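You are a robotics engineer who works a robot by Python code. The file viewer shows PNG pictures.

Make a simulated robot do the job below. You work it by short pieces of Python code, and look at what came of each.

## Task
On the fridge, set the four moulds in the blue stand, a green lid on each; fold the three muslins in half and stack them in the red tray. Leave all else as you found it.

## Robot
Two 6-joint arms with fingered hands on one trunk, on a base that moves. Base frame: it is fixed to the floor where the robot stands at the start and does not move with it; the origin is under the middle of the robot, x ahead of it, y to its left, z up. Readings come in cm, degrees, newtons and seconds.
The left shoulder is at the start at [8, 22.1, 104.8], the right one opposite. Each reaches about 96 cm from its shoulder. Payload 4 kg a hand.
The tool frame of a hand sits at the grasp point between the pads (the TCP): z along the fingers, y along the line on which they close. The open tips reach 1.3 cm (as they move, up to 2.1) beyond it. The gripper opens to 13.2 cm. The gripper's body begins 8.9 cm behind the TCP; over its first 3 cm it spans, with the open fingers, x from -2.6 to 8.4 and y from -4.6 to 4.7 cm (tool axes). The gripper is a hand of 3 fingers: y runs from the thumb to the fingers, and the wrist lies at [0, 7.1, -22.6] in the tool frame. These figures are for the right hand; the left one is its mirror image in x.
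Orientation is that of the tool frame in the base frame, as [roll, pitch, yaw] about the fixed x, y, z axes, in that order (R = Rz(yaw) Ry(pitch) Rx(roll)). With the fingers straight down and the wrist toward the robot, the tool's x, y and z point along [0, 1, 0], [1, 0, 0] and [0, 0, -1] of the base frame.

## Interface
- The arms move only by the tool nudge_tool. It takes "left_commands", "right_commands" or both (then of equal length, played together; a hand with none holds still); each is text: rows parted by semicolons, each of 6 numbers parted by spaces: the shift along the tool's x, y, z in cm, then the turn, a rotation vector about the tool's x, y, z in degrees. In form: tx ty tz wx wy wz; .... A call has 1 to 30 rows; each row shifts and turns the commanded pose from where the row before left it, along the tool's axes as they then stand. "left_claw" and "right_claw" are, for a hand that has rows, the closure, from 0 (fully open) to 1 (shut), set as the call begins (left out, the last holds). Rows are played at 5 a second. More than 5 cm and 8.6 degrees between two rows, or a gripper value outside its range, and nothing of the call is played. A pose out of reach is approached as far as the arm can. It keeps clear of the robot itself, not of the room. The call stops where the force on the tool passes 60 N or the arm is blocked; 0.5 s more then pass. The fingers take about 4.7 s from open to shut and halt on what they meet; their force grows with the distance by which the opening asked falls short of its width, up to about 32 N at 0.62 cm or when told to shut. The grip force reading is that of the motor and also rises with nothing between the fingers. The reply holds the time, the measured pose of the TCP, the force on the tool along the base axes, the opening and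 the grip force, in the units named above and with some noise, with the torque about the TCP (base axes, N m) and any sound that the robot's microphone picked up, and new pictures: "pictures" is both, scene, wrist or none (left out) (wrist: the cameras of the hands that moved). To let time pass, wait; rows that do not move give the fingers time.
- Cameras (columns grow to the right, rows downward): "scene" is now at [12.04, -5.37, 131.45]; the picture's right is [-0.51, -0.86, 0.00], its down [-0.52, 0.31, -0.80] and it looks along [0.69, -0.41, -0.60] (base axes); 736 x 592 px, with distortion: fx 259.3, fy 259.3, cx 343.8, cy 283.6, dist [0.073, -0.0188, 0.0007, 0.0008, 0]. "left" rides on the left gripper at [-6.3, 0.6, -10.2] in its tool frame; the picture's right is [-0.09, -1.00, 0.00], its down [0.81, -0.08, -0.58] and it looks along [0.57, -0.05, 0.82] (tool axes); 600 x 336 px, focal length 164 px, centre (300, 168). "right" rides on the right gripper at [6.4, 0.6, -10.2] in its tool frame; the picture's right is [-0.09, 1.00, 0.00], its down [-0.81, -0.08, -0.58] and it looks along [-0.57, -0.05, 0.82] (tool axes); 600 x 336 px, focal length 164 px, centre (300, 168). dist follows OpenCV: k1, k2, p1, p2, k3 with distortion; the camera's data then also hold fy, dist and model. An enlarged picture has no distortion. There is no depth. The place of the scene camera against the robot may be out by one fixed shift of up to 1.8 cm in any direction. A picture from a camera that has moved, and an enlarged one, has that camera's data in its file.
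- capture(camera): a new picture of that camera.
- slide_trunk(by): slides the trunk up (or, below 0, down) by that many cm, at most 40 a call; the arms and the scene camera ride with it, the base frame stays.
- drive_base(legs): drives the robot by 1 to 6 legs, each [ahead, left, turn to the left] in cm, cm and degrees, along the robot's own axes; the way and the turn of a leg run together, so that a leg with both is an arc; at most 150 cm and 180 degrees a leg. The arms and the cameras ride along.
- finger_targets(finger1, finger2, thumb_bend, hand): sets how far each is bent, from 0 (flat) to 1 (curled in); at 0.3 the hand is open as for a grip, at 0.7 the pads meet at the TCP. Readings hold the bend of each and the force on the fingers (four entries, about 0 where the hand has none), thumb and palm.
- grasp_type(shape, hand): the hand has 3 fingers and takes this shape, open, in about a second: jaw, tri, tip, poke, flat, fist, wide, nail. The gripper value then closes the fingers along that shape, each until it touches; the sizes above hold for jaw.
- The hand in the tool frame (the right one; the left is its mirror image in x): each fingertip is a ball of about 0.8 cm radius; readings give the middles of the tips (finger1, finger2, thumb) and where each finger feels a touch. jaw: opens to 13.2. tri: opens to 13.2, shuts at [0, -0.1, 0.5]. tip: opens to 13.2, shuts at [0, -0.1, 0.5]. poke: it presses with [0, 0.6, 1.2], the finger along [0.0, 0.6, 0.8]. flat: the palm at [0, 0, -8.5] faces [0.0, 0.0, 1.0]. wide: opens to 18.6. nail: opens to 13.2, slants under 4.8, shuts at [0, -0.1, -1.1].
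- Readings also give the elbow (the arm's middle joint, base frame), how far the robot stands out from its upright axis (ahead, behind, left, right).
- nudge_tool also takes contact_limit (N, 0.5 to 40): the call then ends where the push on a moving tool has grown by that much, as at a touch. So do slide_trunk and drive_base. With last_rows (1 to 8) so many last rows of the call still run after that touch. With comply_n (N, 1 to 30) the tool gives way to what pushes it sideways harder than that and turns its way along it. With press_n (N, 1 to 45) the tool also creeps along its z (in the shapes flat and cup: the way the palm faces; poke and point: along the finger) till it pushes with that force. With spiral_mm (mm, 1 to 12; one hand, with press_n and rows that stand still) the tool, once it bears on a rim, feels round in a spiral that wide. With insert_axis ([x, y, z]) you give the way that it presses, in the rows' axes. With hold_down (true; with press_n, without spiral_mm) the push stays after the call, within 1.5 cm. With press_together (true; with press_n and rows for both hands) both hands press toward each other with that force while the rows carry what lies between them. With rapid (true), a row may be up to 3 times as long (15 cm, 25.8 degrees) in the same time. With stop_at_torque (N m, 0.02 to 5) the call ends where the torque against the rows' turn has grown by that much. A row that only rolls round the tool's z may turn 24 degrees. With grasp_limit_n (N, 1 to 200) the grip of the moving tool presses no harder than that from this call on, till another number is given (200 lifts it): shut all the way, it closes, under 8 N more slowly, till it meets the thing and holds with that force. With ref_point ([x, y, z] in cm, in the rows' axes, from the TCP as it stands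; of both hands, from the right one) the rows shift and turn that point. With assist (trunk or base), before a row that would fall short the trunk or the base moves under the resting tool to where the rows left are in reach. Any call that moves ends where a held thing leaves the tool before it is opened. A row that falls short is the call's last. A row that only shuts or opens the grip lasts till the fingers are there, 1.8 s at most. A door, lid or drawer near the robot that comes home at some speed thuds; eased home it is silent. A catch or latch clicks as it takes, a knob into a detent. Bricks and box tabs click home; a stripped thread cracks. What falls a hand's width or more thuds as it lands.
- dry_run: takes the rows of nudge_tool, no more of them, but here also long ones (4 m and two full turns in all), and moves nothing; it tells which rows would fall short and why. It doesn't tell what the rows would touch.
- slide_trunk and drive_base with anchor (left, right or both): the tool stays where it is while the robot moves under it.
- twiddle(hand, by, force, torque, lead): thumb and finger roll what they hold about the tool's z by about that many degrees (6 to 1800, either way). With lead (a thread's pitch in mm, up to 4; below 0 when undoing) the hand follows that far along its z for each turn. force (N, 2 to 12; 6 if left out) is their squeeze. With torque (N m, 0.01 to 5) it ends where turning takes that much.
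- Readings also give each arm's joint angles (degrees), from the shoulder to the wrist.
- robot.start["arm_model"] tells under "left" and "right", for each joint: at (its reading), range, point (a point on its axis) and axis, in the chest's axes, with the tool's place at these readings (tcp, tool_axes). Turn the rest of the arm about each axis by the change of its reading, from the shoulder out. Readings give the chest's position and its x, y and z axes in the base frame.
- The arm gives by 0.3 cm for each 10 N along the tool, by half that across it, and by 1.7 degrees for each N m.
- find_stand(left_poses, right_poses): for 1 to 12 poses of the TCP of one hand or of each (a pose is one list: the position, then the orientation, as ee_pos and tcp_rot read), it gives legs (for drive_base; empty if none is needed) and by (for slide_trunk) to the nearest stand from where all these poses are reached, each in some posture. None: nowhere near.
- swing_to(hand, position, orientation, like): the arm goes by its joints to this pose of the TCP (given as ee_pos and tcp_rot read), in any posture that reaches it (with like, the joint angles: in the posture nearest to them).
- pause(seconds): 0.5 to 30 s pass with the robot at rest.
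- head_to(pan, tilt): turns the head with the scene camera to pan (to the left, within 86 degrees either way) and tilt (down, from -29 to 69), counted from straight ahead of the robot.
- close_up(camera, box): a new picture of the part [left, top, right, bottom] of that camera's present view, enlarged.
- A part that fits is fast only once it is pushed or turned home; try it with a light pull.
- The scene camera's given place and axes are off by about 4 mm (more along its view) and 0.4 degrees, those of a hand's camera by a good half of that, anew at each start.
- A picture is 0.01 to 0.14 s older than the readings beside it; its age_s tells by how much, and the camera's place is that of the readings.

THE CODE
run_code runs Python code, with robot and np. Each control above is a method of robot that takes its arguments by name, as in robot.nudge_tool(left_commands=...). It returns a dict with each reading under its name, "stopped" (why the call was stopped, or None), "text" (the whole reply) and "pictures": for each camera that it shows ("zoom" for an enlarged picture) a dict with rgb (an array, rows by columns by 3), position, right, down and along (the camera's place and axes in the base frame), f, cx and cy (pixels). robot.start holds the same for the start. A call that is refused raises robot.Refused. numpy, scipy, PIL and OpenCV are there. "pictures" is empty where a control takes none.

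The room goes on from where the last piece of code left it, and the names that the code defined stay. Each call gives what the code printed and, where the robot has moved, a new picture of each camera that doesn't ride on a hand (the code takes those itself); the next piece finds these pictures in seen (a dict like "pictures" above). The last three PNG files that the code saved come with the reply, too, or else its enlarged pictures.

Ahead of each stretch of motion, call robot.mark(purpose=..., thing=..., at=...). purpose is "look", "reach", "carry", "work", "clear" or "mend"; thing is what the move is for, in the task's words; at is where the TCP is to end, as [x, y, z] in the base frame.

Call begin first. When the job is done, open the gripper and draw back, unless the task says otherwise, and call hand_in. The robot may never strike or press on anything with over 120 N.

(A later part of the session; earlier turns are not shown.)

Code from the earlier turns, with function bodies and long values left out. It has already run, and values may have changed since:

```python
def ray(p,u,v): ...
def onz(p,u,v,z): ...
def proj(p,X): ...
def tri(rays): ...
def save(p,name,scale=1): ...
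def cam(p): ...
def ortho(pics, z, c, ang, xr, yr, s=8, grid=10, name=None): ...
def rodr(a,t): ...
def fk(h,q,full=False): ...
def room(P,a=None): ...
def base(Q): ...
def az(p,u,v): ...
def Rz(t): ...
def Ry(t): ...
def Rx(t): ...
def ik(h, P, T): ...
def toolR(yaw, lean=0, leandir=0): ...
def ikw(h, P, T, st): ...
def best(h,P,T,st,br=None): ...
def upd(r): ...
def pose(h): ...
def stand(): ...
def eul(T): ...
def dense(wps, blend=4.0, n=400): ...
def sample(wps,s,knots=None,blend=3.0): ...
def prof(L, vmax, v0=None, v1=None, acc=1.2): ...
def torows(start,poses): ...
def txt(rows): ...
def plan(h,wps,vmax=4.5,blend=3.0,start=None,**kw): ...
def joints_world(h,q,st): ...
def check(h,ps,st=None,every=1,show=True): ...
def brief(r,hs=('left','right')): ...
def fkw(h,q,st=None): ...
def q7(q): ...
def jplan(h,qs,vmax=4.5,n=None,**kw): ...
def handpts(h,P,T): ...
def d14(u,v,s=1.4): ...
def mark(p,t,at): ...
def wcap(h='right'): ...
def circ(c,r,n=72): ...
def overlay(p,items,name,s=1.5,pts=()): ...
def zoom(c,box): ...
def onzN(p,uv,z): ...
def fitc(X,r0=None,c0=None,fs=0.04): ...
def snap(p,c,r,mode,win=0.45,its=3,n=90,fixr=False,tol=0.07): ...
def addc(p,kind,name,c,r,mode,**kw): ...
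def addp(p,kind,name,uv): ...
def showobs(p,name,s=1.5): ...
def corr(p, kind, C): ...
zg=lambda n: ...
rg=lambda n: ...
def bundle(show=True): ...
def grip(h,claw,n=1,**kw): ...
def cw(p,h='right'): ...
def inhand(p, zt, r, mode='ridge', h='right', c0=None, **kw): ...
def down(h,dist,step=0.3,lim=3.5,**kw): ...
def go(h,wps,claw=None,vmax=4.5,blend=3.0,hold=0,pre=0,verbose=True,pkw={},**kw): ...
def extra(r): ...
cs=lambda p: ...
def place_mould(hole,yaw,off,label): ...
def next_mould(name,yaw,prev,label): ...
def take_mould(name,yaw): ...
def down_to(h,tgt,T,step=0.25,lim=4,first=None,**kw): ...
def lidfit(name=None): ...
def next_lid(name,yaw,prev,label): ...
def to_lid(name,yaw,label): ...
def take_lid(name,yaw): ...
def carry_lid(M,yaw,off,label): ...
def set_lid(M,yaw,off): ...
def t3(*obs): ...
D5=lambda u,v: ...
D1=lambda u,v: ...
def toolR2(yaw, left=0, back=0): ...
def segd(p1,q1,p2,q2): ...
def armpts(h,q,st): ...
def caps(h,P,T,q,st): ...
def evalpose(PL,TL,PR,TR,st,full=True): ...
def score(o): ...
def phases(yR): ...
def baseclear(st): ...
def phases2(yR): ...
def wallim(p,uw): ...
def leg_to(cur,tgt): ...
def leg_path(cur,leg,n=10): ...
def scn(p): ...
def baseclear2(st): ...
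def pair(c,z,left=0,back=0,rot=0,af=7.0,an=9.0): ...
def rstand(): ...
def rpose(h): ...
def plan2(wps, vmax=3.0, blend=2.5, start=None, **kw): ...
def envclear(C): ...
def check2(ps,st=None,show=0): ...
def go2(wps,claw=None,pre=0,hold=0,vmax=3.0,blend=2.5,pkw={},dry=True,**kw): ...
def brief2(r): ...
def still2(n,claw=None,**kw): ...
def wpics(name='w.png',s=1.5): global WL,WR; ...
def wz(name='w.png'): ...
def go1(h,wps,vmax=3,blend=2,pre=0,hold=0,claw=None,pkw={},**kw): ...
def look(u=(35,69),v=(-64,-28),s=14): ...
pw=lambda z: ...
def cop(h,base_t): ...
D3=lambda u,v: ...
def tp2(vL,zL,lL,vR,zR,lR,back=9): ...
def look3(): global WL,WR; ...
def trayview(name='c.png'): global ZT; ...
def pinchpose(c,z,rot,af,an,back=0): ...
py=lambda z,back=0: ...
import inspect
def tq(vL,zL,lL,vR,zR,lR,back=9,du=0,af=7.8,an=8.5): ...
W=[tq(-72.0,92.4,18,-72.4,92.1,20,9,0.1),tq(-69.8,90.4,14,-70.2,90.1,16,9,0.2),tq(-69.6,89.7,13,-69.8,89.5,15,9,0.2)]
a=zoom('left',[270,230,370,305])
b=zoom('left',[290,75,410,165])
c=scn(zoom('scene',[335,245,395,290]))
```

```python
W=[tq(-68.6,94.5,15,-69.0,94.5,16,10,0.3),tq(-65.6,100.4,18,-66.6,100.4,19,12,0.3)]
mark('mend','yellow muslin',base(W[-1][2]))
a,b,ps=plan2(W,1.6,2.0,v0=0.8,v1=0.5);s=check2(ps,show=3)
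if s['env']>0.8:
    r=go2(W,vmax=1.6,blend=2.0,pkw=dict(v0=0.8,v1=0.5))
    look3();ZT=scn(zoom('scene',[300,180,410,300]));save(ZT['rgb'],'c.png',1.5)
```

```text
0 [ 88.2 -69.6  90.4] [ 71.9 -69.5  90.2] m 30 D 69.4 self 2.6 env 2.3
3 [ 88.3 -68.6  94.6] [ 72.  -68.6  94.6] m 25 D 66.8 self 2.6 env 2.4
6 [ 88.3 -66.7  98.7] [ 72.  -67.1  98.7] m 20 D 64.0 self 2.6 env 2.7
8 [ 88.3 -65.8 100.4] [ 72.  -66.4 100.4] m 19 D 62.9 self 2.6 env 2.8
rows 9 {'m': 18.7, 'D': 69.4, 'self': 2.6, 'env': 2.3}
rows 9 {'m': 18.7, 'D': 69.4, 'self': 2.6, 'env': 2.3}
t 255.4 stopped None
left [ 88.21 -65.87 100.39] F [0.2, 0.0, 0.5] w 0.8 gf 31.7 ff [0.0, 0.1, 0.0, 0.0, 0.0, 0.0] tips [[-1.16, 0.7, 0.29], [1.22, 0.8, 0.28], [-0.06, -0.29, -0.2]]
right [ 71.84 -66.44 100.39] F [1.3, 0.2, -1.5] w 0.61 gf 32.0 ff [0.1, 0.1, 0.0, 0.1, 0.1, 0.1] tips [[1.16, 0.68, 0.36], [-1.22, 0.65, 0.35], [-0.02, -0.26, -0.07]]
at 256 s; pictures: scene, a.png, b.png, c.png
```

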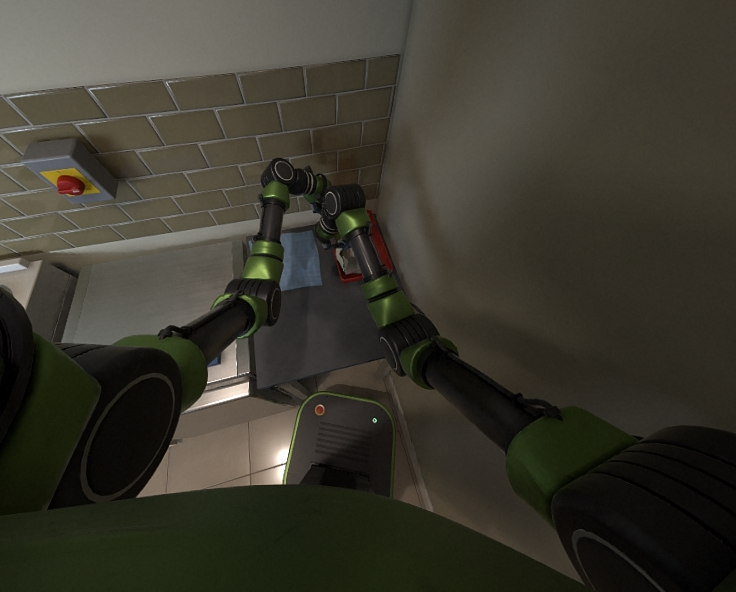

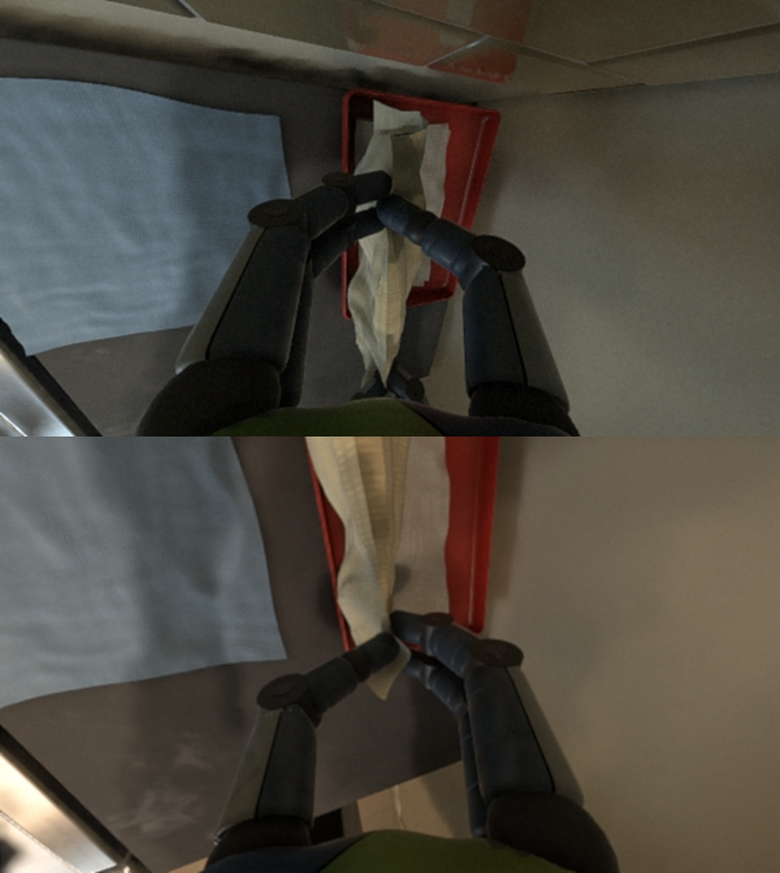

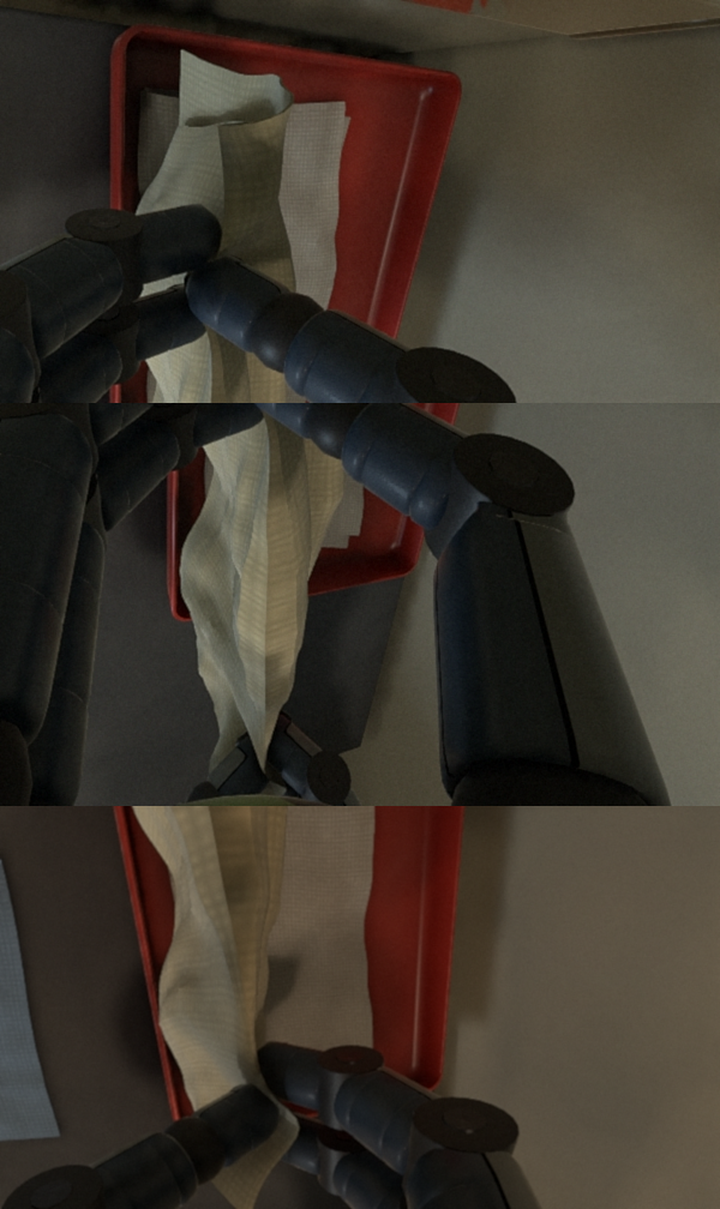

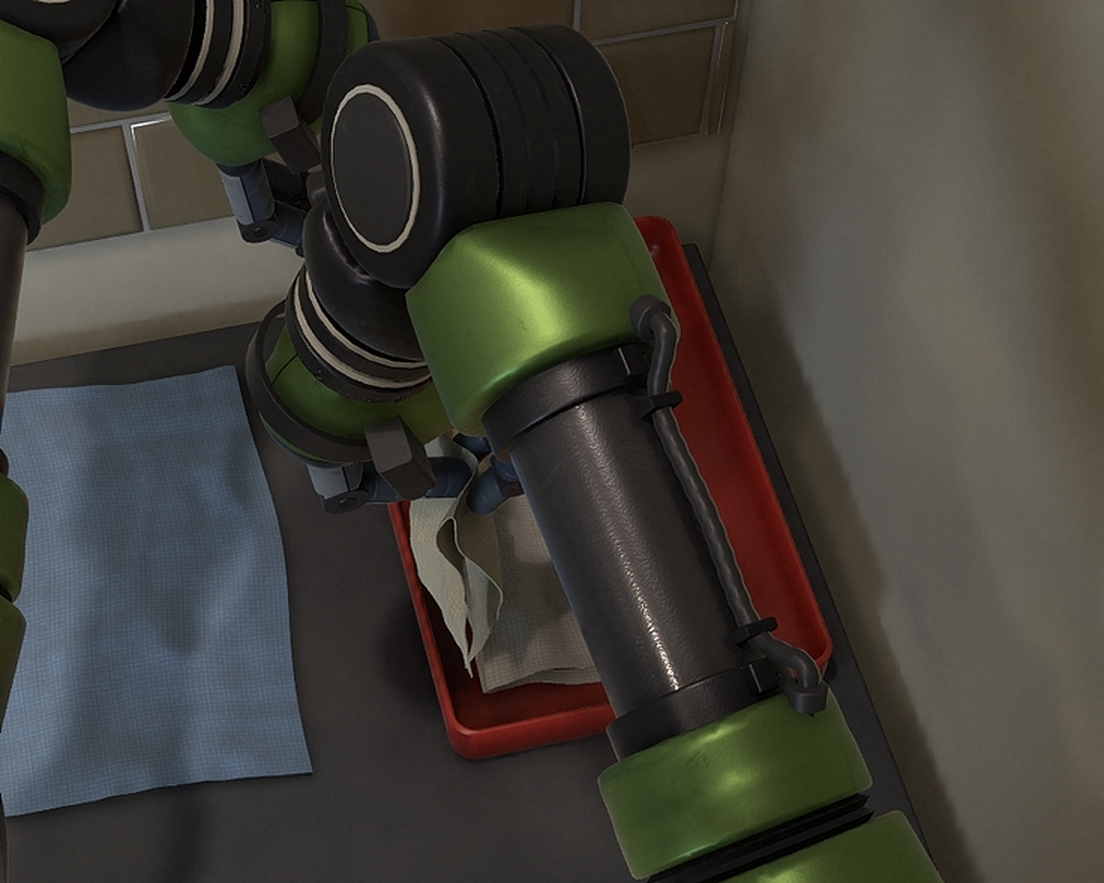

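```python
mark('carry','yellow muslin',base(tq(-74,89,18,-74,89,18)[2]))
W=[tq(-66.2,98.4,18,-67.3,98.4,19,11,0.3),tq(-67.2,97.0,18,-68.2,97.0,19,11,0.4),tq(-67.4,95.0,18,-68.3,95.0,19,10,0.4)]
r=go2(W,vmax=0.9,blend=0.7,pkw=dict(v0=0.6,v1=0.5))
look3();ZT=scn(zoom('scene',[320,220,390,295]));save(ZT['rgb'],'c.png',1.3)
```

```text
rows 8 {'m': 19.1, 'D': 66.5, 'self': 2.6, 'env': 2.3}
t 258.0 stopped None
left [ 88.49 -67.54  95.07] F [1.0, -0.3, 1.5] w 0.8 gf 31.8 ff [0.0, 0.0, 0.0, 0.0, 0.0, 0.1] tips [[-1.23, 0.75, 0.43], [1.22, 0.8, 0.28], [-0.06, -0.29, -0.2]]
right [ 72.16 -68.08  95.02] F [0.6, 0.4, -0.7] w 0.61 gf 31.7 ff [0.1, 0.0, 0.0, 0.0, 0.0, 0.1] tips [[1.16, 0.68, 0.36], [-1.22, 0.65, 0.35], [-0.02, -0.26, -0.07]]
at 258 s; pictures: scene, a.png, b.png, c.png
```

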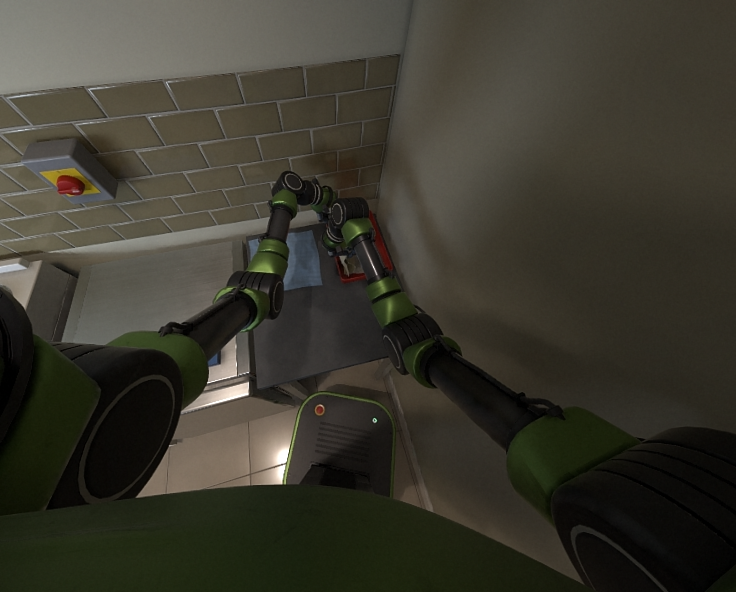

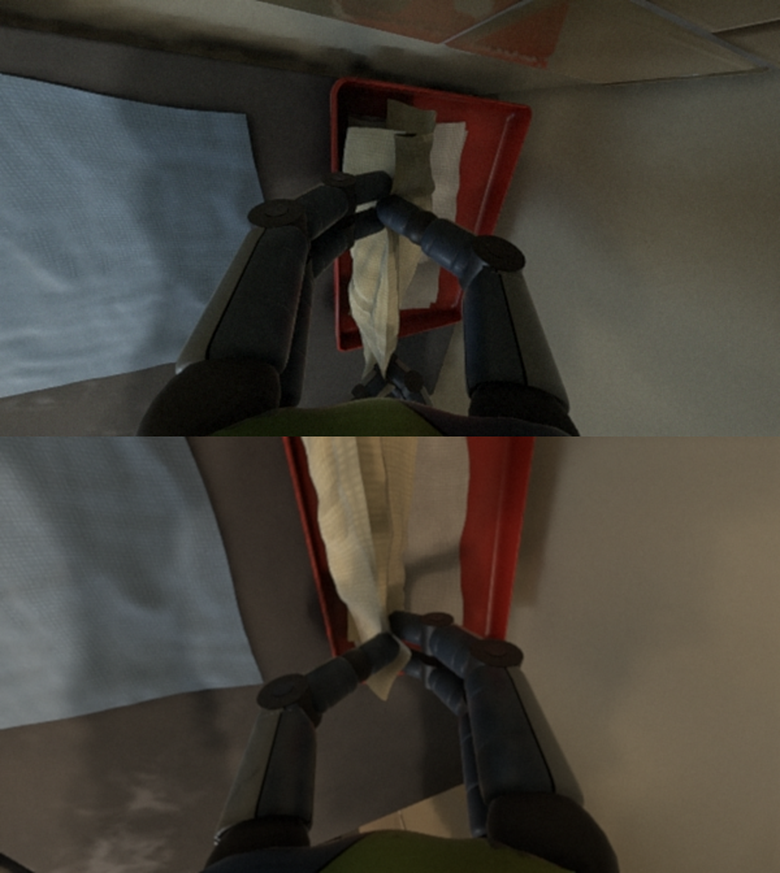

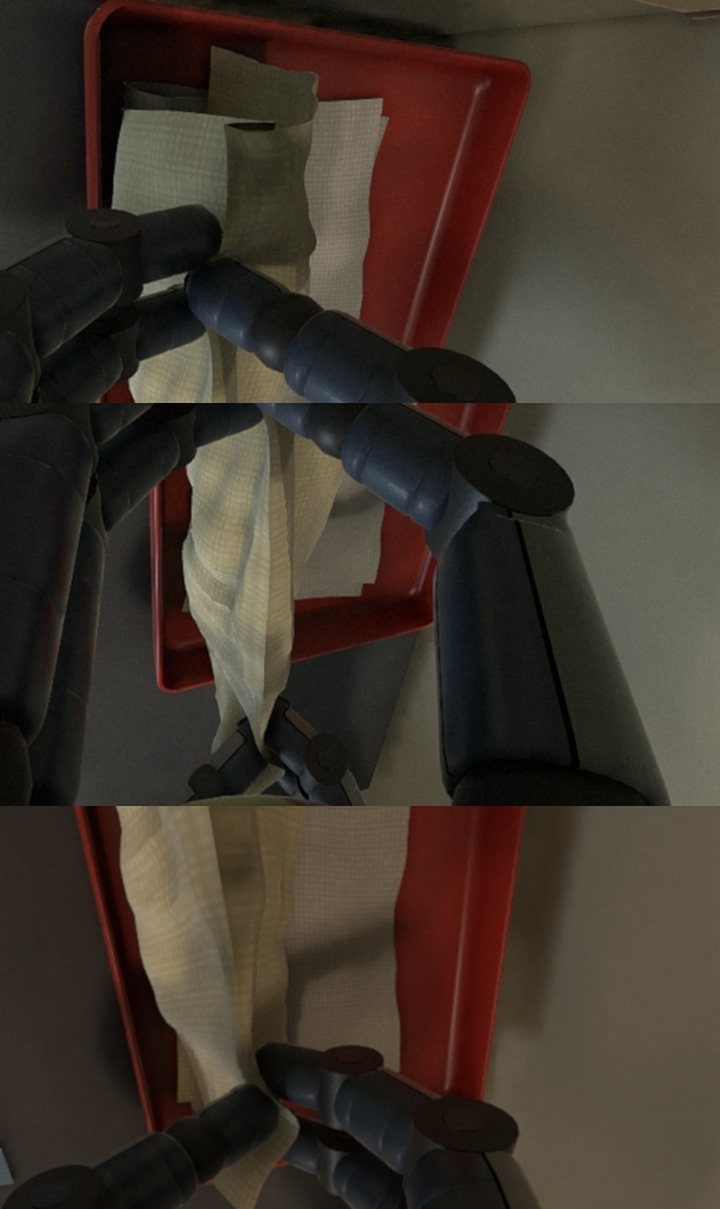

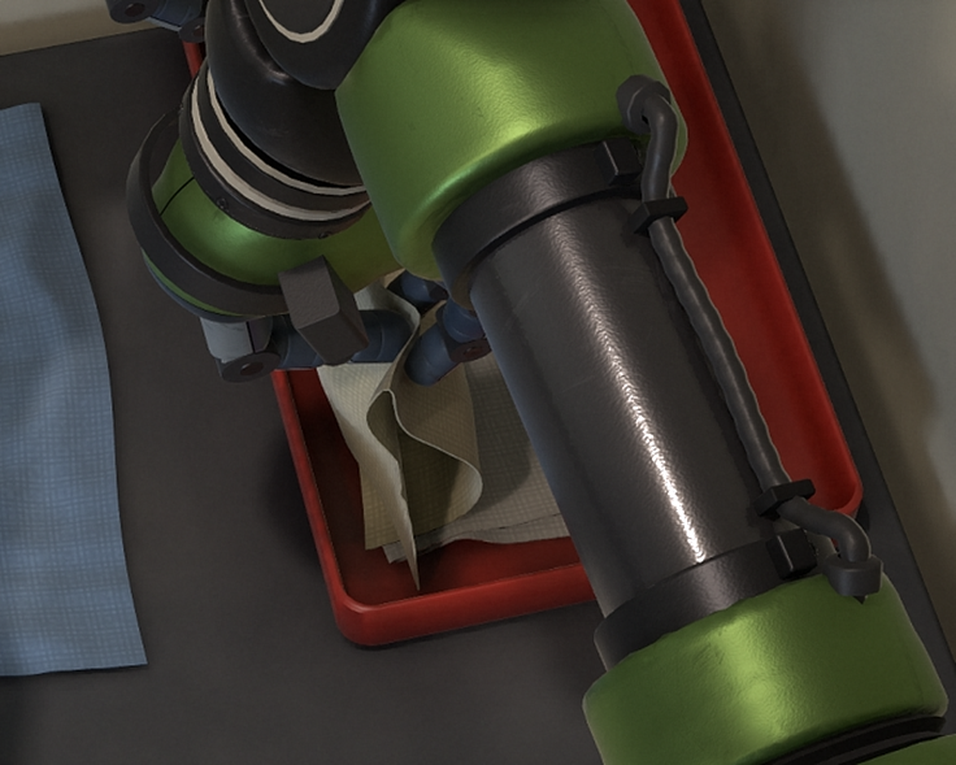

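```python
pp=lambda u,v,z,left,back,rot:pair((u,v),z,left,back,rot,7.8,8.5)
W=[pp(80.8,-70.3,94.3,18,10,-3),pp(81.0,-72.4,92.4,18,9,-6)]
a,b,ps=plan2(W,0.9,0.7,v0=0.6,v1=0.5);s=check2(ps,show=2)
if s['env']>0.8 and s['self']>1:
    r=go2(W,vmax=0.9,blend=0.7,pkw=dict(v0=0.6,v1=0.5))
    look3();ZT=scn(zoom('scene',[320,220,390,295]));save(ZT['rgb'],'c.png',1.3)
```

```text
0 [ 88.5 -68.1  94.9] [ 72.2 -68.4  94.9] m 25 D 66.8 self 2.7 env 2.2
2 [ 88.6 -69.8  94.5] [ 72.3 -69.4  94.5] m 25 D 67.7 self 2.6 env 2.0
4 [ 88.6 -71.4  93.8] [ 72.4 -70.3  93.8] m 27 D 69.0 self 2.5 env 1.8
6 [ 88.7 -72.8  92.7] [ 72.5 -71.3  92.7] m 28 D 70.5 self 2.6 env 1.5
7 [ 88.8 -73.2  92.4] [ 72.5 -71.5  92.4] m 29 D 71.0 self 2.6 env 1.4
rows 8 {'m': 24.9, 'D': 71.0, 'self': 2.5, 'env': 1.4}
rows 8 {'m': 24.9, 'D': 71.0, 'self': 2.5, 'env': 1.4}
t 260.6 stopped None
left [ 88.78 -73.25  92.33] F [1.0, -0.2, 0.8] w 0.8 gf 32.3 ff [0.1, 0.1, 0.1, 0.1, 0.1, 0.1] tips [[-1.23, 0.62, 0.38], [1.22, 0.8, 0.28], [-0.06, -0.29, -0.2]]
right [ 72.52 -71.55  92.34] F [0.7, 0.4, -0.8] w 0.61 gf 32.8 ff [0.0, 0.1, 0.0, 0.0, 0.0, 0.0] tips [[1.16, 0.68, 0.36], [-1.22, 0.65, 0.35], [-0.02, -0.26, -0.07]]
at 261 s; pictures: scene, a.png, b.png, c.png
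```

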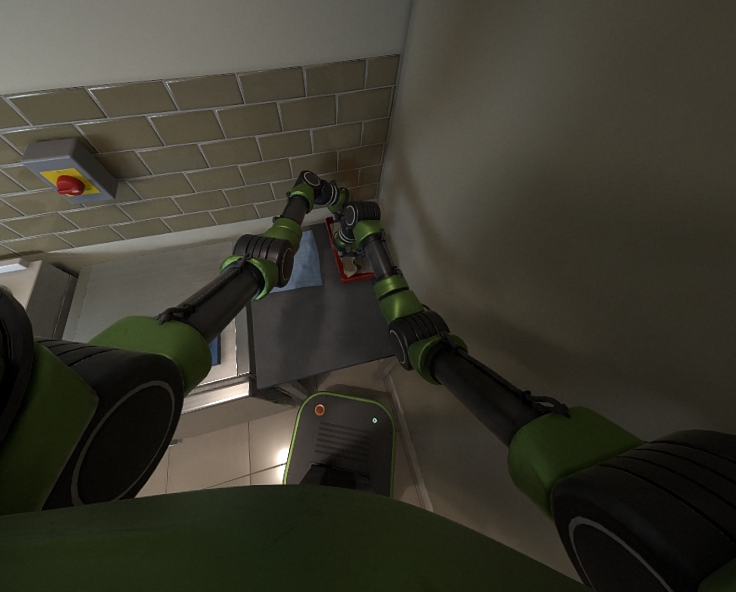

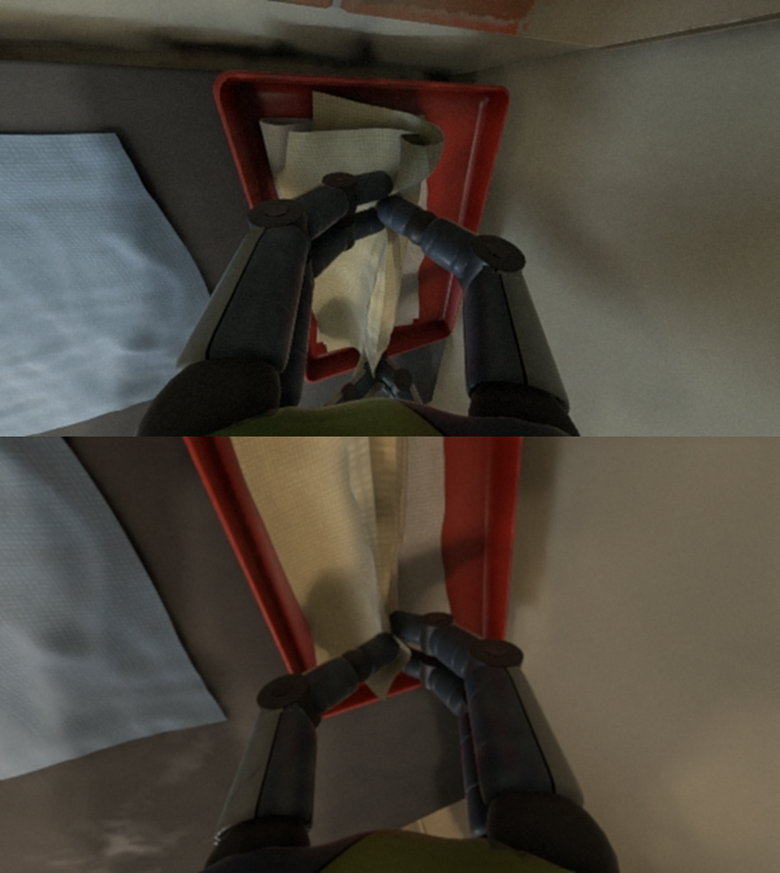

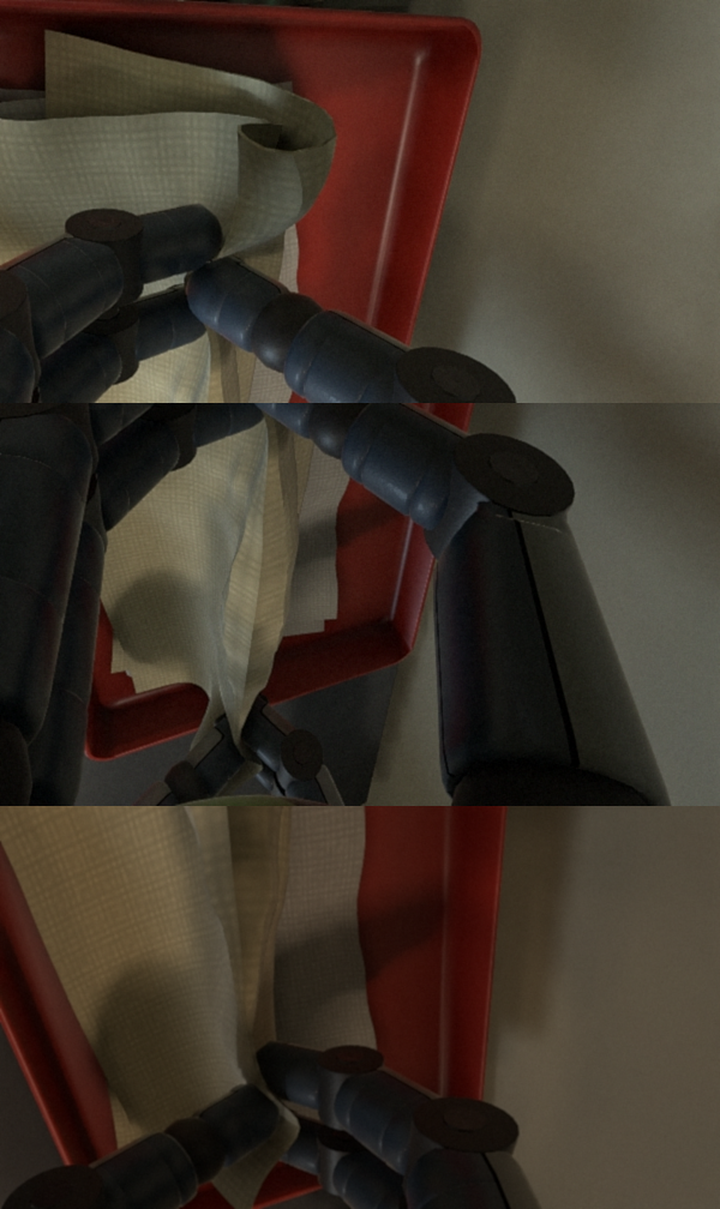

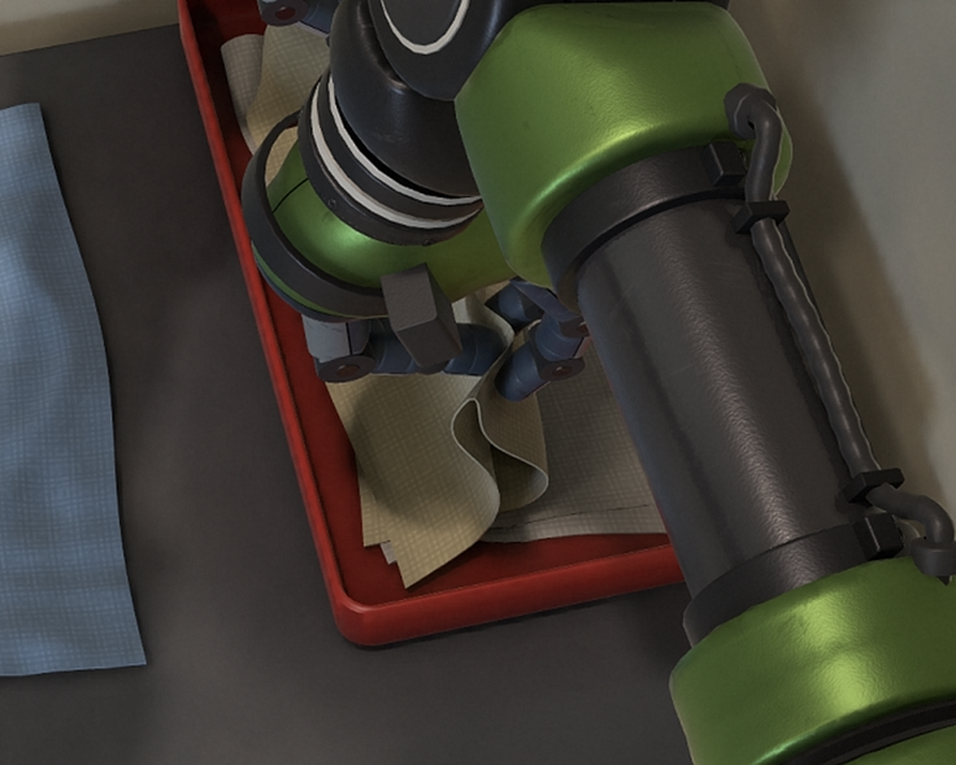

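```python
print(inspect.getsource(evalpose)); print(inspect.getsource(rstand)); print(rstand())
st0=rstand()
for H in (145,141,138):
  st=tuple(st0[:3])+(H,) if not isinstance(st0,dict) else None
  for l,bk in ((18,9),(22,9),(26,9),(22,13),(26,13)):
    o=evalpose(*pp(81,-76.5,89.6,l,bk,-10),st);o2=evalpose(*pp(81,-79.5,89.8,l,bk,-8),st)
    print(H,l,bk,{k:round(float(o[k]),1) for k in ('m','D','self','env')},{k:round(float(o2[k]),1) for k in ('m','D','self','env')})
```

```text
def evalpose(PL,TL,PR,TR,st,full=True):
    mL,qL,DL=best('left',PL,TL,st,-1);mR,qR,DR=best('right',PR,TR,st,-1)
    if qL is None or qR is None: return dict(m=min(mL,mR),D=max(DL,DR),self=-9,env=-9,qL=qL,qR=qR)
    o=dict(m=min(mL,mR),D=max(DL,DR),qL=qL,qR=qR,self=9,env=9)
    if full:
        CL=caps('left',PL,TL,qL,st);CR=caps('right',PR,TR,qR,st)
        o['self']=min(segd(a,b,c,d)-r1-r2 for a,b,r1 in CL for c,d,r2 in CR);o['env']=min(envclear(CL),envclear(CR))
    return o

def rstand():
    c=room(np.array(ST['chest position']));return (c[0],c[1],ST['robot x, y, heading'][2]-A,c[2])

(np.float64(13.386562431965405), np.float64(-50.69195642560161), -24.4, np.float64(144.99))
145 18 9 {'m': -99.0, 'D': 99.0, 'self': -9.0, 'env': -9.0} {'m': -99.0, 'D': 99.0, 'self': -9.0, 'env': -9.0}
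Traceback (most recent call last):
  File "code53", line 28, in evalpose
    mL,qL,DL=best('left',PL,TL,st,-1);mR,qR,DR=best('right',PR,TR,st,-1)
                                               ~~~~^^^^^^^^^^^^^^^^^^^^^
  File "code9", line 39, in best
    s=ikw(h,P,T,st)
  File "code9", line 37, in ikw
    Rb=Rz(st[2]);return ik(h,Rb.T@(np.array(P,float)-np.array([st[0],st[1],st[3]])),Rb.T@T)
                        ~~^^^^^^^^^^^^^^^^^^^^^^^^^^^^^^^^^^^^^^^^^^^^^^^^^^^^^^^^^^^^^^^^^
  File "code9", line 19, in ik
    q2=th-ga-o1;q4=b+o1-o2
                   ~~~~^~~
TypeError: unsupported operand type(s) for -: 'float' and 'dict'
at 261 s; pictures: none, as the robot has not moved
```

```python
o2=-np.degrees(np.arctan2(3.74,34.21))
def fmt(o): return ' '.join('%s %.1f'%(k,o[k]) for k in ('m','D','self','env'))
print(fmt(evalpose(*rpose('left'),*rpose('right'),rstand())))
st0=rstand()
for H in (145,141,138,135):
  st=tuple(st0[:3])+(H,)
  for l,bk in ((18,9),(24,9),(18,13),(24,13)):
    print(H,l,bk,'|',fmt(evalpose(*pp(81,-76.5,89.6,l,bk,-10),st)),'|',fmt(evalpose(*pp(81,-79.5,89.8,l,bk,-8),st)))
```

```text
m 28.7 D 71.1 self 2.8 env 1.3
145 18 9 | m -99.0 D 99.0 self -9.0 env -9.0 | m -99.0 D 99.0 self -9.0 env -9.0
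145 24 9 | m -99.0 D 99.0 self -9.0 env -9.0 | m -99.0 D 99.0 self -9.0 env -9.0
145 18 13 | m -99.0 D 99.0 self -9.0 env -9.0 | m -99.0 D 99.0 self -9.0 env -9.0
145 24 13 | m -99.0 D 99.0 self -9.0 env -9.0 | m -99.0 D 99.0 self -9.0 env -9.0
141 18 9 | m -99.0 D 99.0 self -9.0 env -9.0 | m -99.0 D 99.0 self -9.0 env -9.0
141 24 9 | m -99.0 D 99.0 self -9.0 env -9.0 | m -99.0 D 99.0 self -9.0 env -9.0
141 18 13 | m 21.7 D 71.7 self 2.3 env 2.0 | m -99.0 D 99.0 self -9.0 env -9.0
141 24 13 | m 17.6 D 71.9 self 2.3 env 1.8 | m -99.0 D 99.0 self -9.0 env -9.0
138 18 9 | m 23.1 D 71.6 self 2.6 env 1.3 | m -99.0 D 99.0 self -9.0 env -9.0
138 24 9 | m 21.3 D 71.7 self 2.6 env 1.1 | m -99.0 D 99.0 self -9.0 env -9.0
138 18 13 | m 24.9 D 70.4 self 2.3 env 2.0 | m 22.7 D 71.2 self 2.3 env 2.1
138 24 13 | m 24.7 D 70.6 self 2.3 env 1.8 | m 22.9 D 71.2 self 2.3 env 2.0
135 18 9 | m 18.9 D 70.4 self 2.6 env 1.3 | m 16.8 D 71.2 self 2.6 env 1.3
135 24 9 | m 18.7 D 70.5 self 2.6 env 1.1 | m 16.9 D 71.2 self 2.6 env 1.2
135 18 13 | m 20.7 D 69.2 self 2.3 env 2.0 | m 18.6 D 70.0 self 2.3 env 2.1
135 24 13 | m 20.4 D 69.3 self 2.3 env 1.8 | m 18.6 D 70.0 self 2.3 env 2.0
at 261 s; pictures: none, as the robot has not moved
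```

```python
r=upd(robot.slide_trunk(by=-7,anchor='both'));brief2(r);print(rstand())
def pq(u,v,z,left,back,rot,yaw,af=7.8,an=8.5):
    a=pair((u,v),z,left,back,rot,af,an);b=pair((u,v),z,left,back,yaw,af,an);return a[0],b[1],a[2],b[3]
W=[pq(81.0,-74.6,91.0,18,11,-8.5,-6),pq(81.0,-76.0,89.6,18,12,-10,-6)]
a,b,ps=plan2(W,0.9,0.7,v0=0.6,v1=0.5);s=check2(ps,show=2)
if s['env']>0.8 and s['self']>1 and s['D']<71.4:
    r=go2(W,vmax=0.9,blend=0.7,pkw=dict(v0=0.6,v1=0.5))
    look3();trayview()
```

```text
t 262.5 stopped None
left [ 88.68 -73.16  92.46] F [0.9, -0.8, 0.4] w 0.8 gf 32.0 ff [0.1, 0.0, 0.0, 0.0, 0.1, 0.0] tips [[-1.23, 0.71, 0.36], [1.22, 0.8, 0.28], [-0.06, -0.29, -0.2]]
right [ 72.51 -71.49  92.43] F [0.4, 0.2, -1.0] w 0.61 gf 31.7 ff [0.0, 0.0, 0.1, 0.1, 0.1, 0.0] tips [[1.16, 0.68, 0.36], [-1.22, 0.65, 0.35], [-0.02, -0.26, -0.07]]
(np.float64(13.348593582617065), np.float64(-50.673025855637576), -24.4, np.float64(138.03))
0 [ 88.7 -73.6  92.2] [ 72.5 -71.8  92.2] m 19 D 68.1 self 2.6 env 1.5
2 [ 88.7 -75.1  91.4] [ 72.6 -72.9  91.4] m 21 D 68.6 self 2.4 env 1.7
4 [ 88.7 -76.4  90.4] [ 72.6 -73.8  90.4] m 22 D 69.3 self 2.2 env 1.9
6 [ 88.7 -77.4  89.6] [ 72.6 -74.5  89.6] m 23 D 69.8 self 2.1 env 2.1
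rows 7 {'m': 19.4, 'D': 69.8, 'self': 2.1, 'env': 1.5}
rows 7 {'m': 19.4, 'D': 69.8, 'self': 2.1, 'env': 1.5}
t 264.3 stopped None
left [ 88.75 -77.41  89.52] F [0.2, 0.9, 1.5] w 0.8 gf 31.9 ff [0.1, 0.0, 0.0, 0.1, 0.1, 0.0] tips [[-1.14, 0.54, 0.41], [1.22, 0.8, 0.28], [-0.06, -0.29, -0.2]]
right [ 72.63 -74.59  89.62] F [1.6, -0.1, -1.0] w 0.61 gf 32.2 ff [0.0, 0.0, 0.1, 0.1, 0.1, 0.1] tips [[1.16, 0.68, 0.36], [-1.22, 0.65, 0.35], [-0.02, -0.26, -0.07]]
at 264 s; pictures: scene, a.png, b.png, c.png
```

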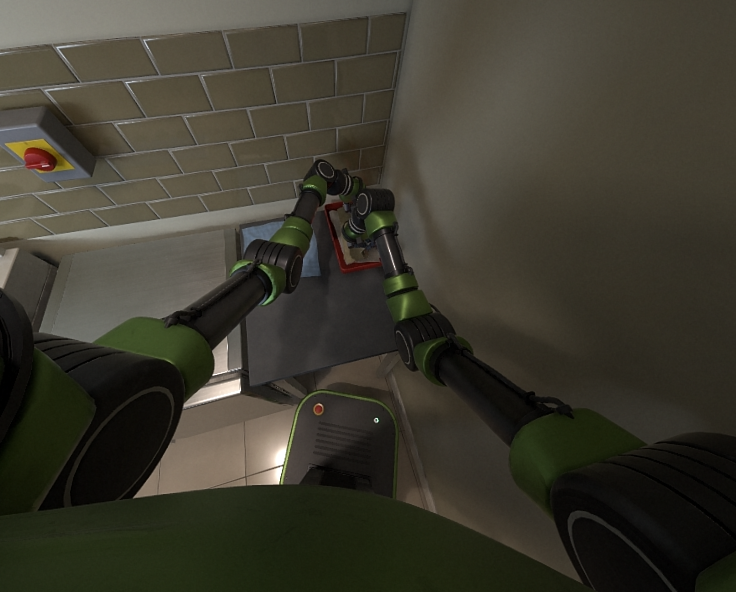

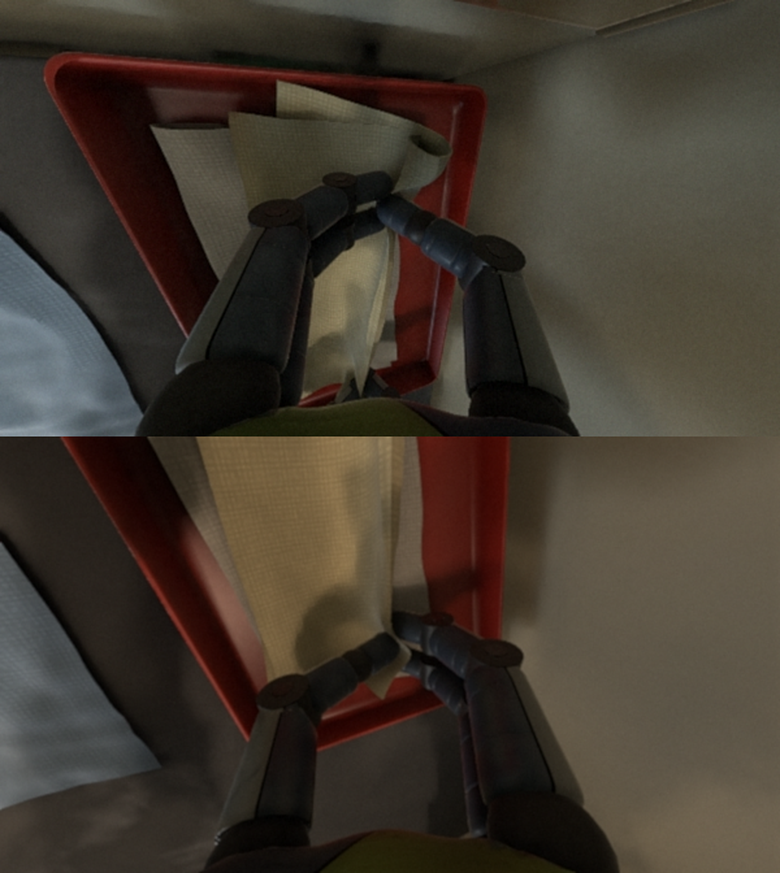

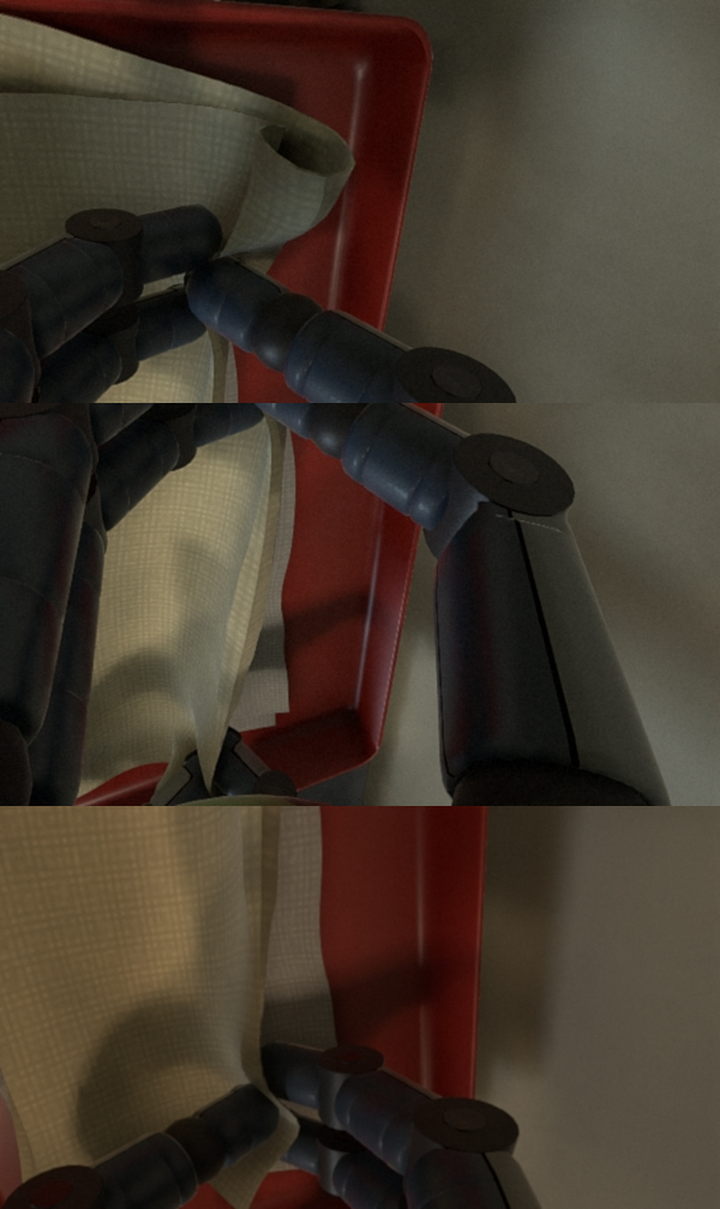

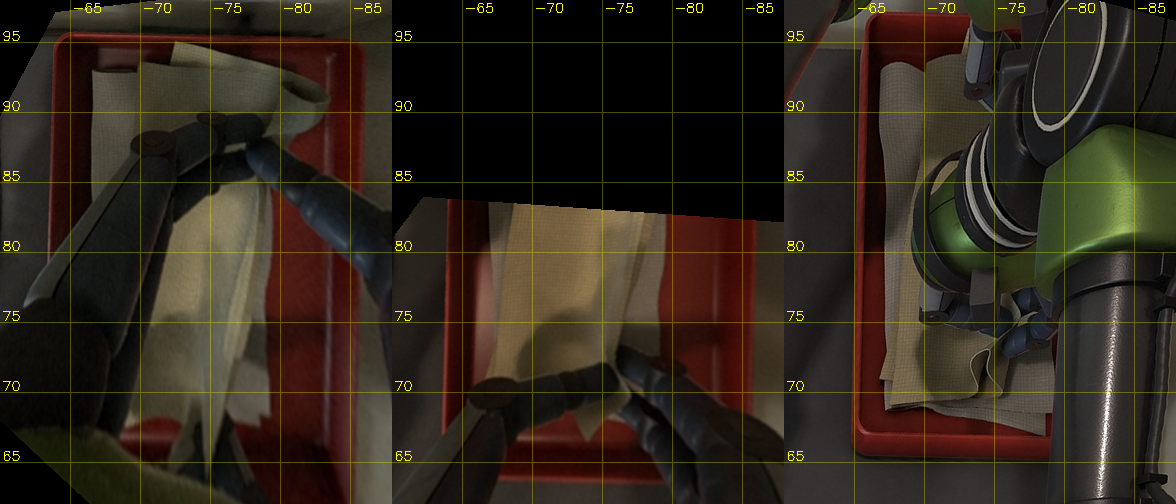

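```python
mark('clear','yellow muslin',base(np.array([72.6,-79,95])))
r=still2(3,claw=0.74)
look3();trayview()
```

```text
t 266.3 stopped None
left [ 88.78 -77.4   89.5 ] F [2.0, -0.2, 1.3] w 3.54 gf 0.1 ff [0.0, 0.1, 0.0, 0.0, 0.1, 0.0] tips [[-1.27, 2.47, 0.51], [1.18, 2.51, 0.51], [0.01, -2.74, 0.33]]
right [ 72.7  -74.57  89.53] F [0.1, 1.0, -0.9] w 3.5 gf 0.2 ff [0.1, 0.1, 0.0, 0.1, 0.1, 0.1] tips [[1.19, 2.48, 0.47], [-1.18, 2.43, 0.48], [0.03, -2.72, 0.4]]
EXTRA {'right_mean force': [0.45, 0.72, -0.82]}
at 266 s; pictures: scene, a.png, b.png, c.png
```

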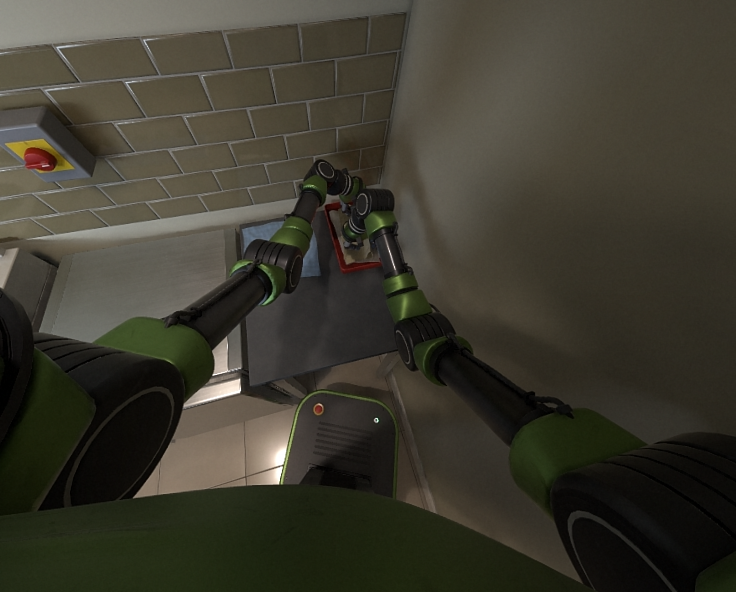

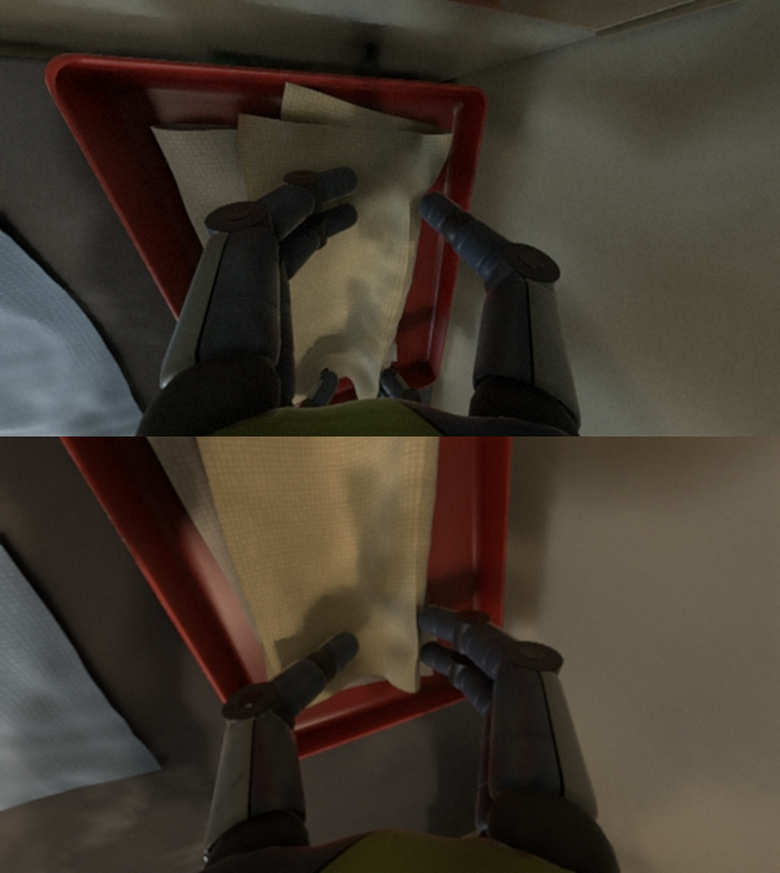

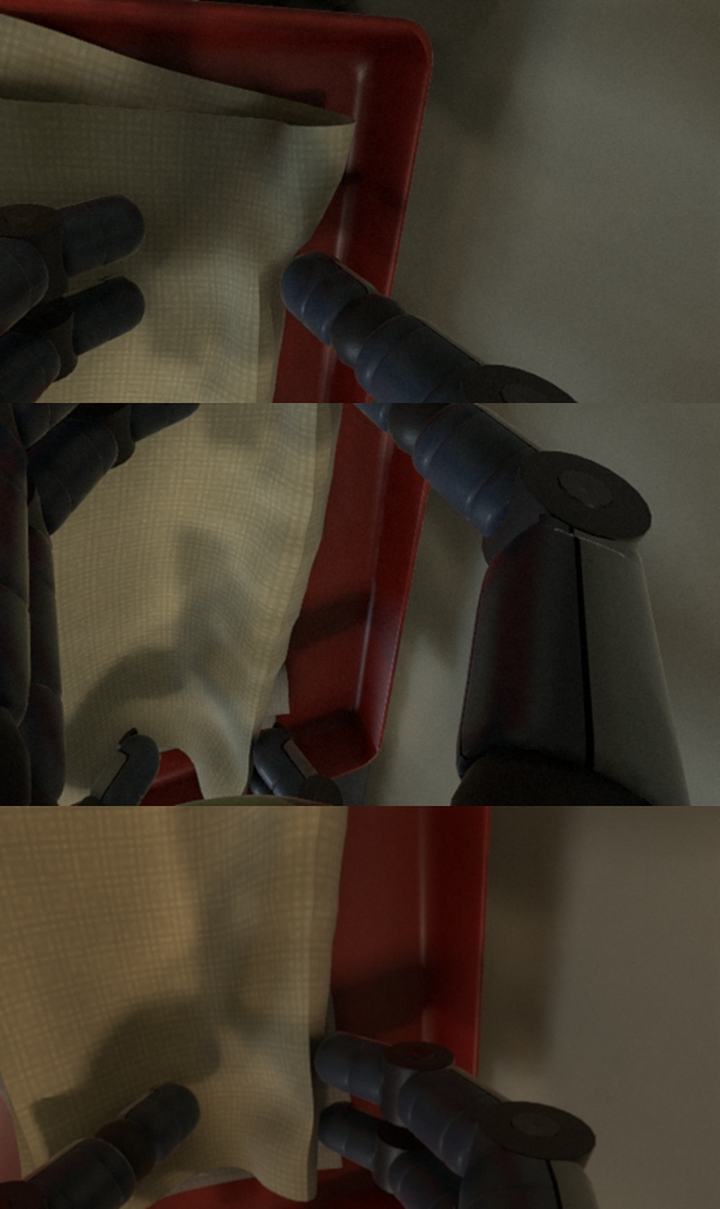

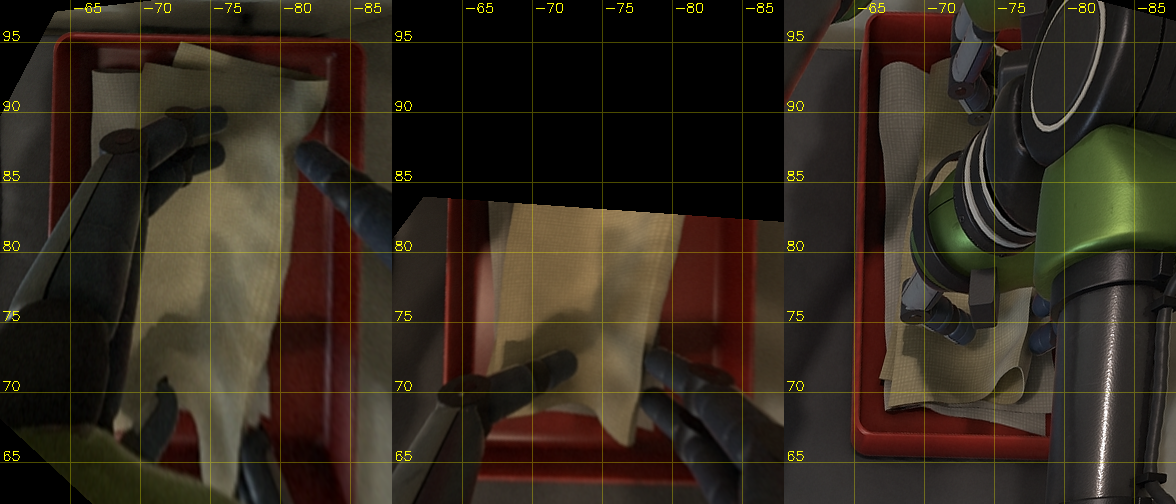

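```python
def pz(uL,vL,zL,lL,uR,vR,zR,lR,back=12,yaw=-5):
    return np.array([uL,vL,zL]),Rz(yaw)@toolR2(90,lL,back),np.array([uR,vR,zR]),Rz(yaw)@toolR2(-90,lR,back)
W=[pz(88.6,-79.6,89.8,20,72.2,-78.6,89.3,20),pz(88.4,-80.2,91.5,20,72.0,-80.0,90.6,21),pz(88.0,-78,97,17,71.6,-77.5,97,18)]
a,b,ps=plan2(W,1.2,0.8,v0=0.7,v1=0.8);s=check2(ps,show=2)
if s['env']>0.8 and s['self']>1 and s['D']<71.4:
    r=go2(W,vmax=1.2,blend=0.8,pkw=dict(v0=0.7,v1=0.8))
    look3();trayview()
```

```text
0 [ 88.7 -77.8  89.5] [ 72.6 -75.2  89.5] m 23 D 70.0 self 2.2 env 2.1
2 [ 88.6 -79.   89.7] [ 72.3 -77.5  89.4] m 22 D 70.3 self 2.5 env 2.1
4 [ 88.5 -80.   90.8] [ 72.1 -79.4  90.1] m 20 D 70.1 self 2.8 env 2.3
6 [ 88.3 -79.7  92.7] [ 71.9 -79.4  92. ] m 17 D 69.1 self 2.9 env 2.5
8 [ 88.2 -79.   94.6] [ 71.8 -78.6  94.2] m 14 D 68.0 self 2.8 env 2.6
10 [ 88.  -78.2  96.4] [ 71.6 -77.8  96.3] m 12 D 66.9 self 2.7 env 2.8
11 [ 88. -78.  97.] [ 71.6 -77.5  97. ] m 11 D 66.6 self 2.7 env 2.8
rows 12 {'m': 10.8, 'D': 70.3, 'self': 2.2, 'env': 2.1}
rows 12 {'m': 10.8, 'D': 70.3, 'self': 2.2, 'env': 2.1}
t 269.2 stopped None
left [ 87.91 -77.96  97.03] F [1.4, -0.8, 0.4] w 3.54 gf 0.1 ff [0.0, 0.0, 0.1, 0.0, 0.0, 0.0] tips [[-1.27, 2.47, 0.51], [1.18, 2.51, 0.51], [0.01, -2.74, 0.33]]
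right [ 71.59 -77.55  97.  ] F [0.1, 0.7, -1.0] w 3.5 gf 0.0 ff [0.0, 0.0, 0.0, 0.1, 0.0, 0.1] tips [[1.19, 2.48, 0.47], [-1.18, 2.43, 0.48], [0.03, -2.72, 0.4]]
at 269 s; pictures: scene, a.png, b.png, c.png
```

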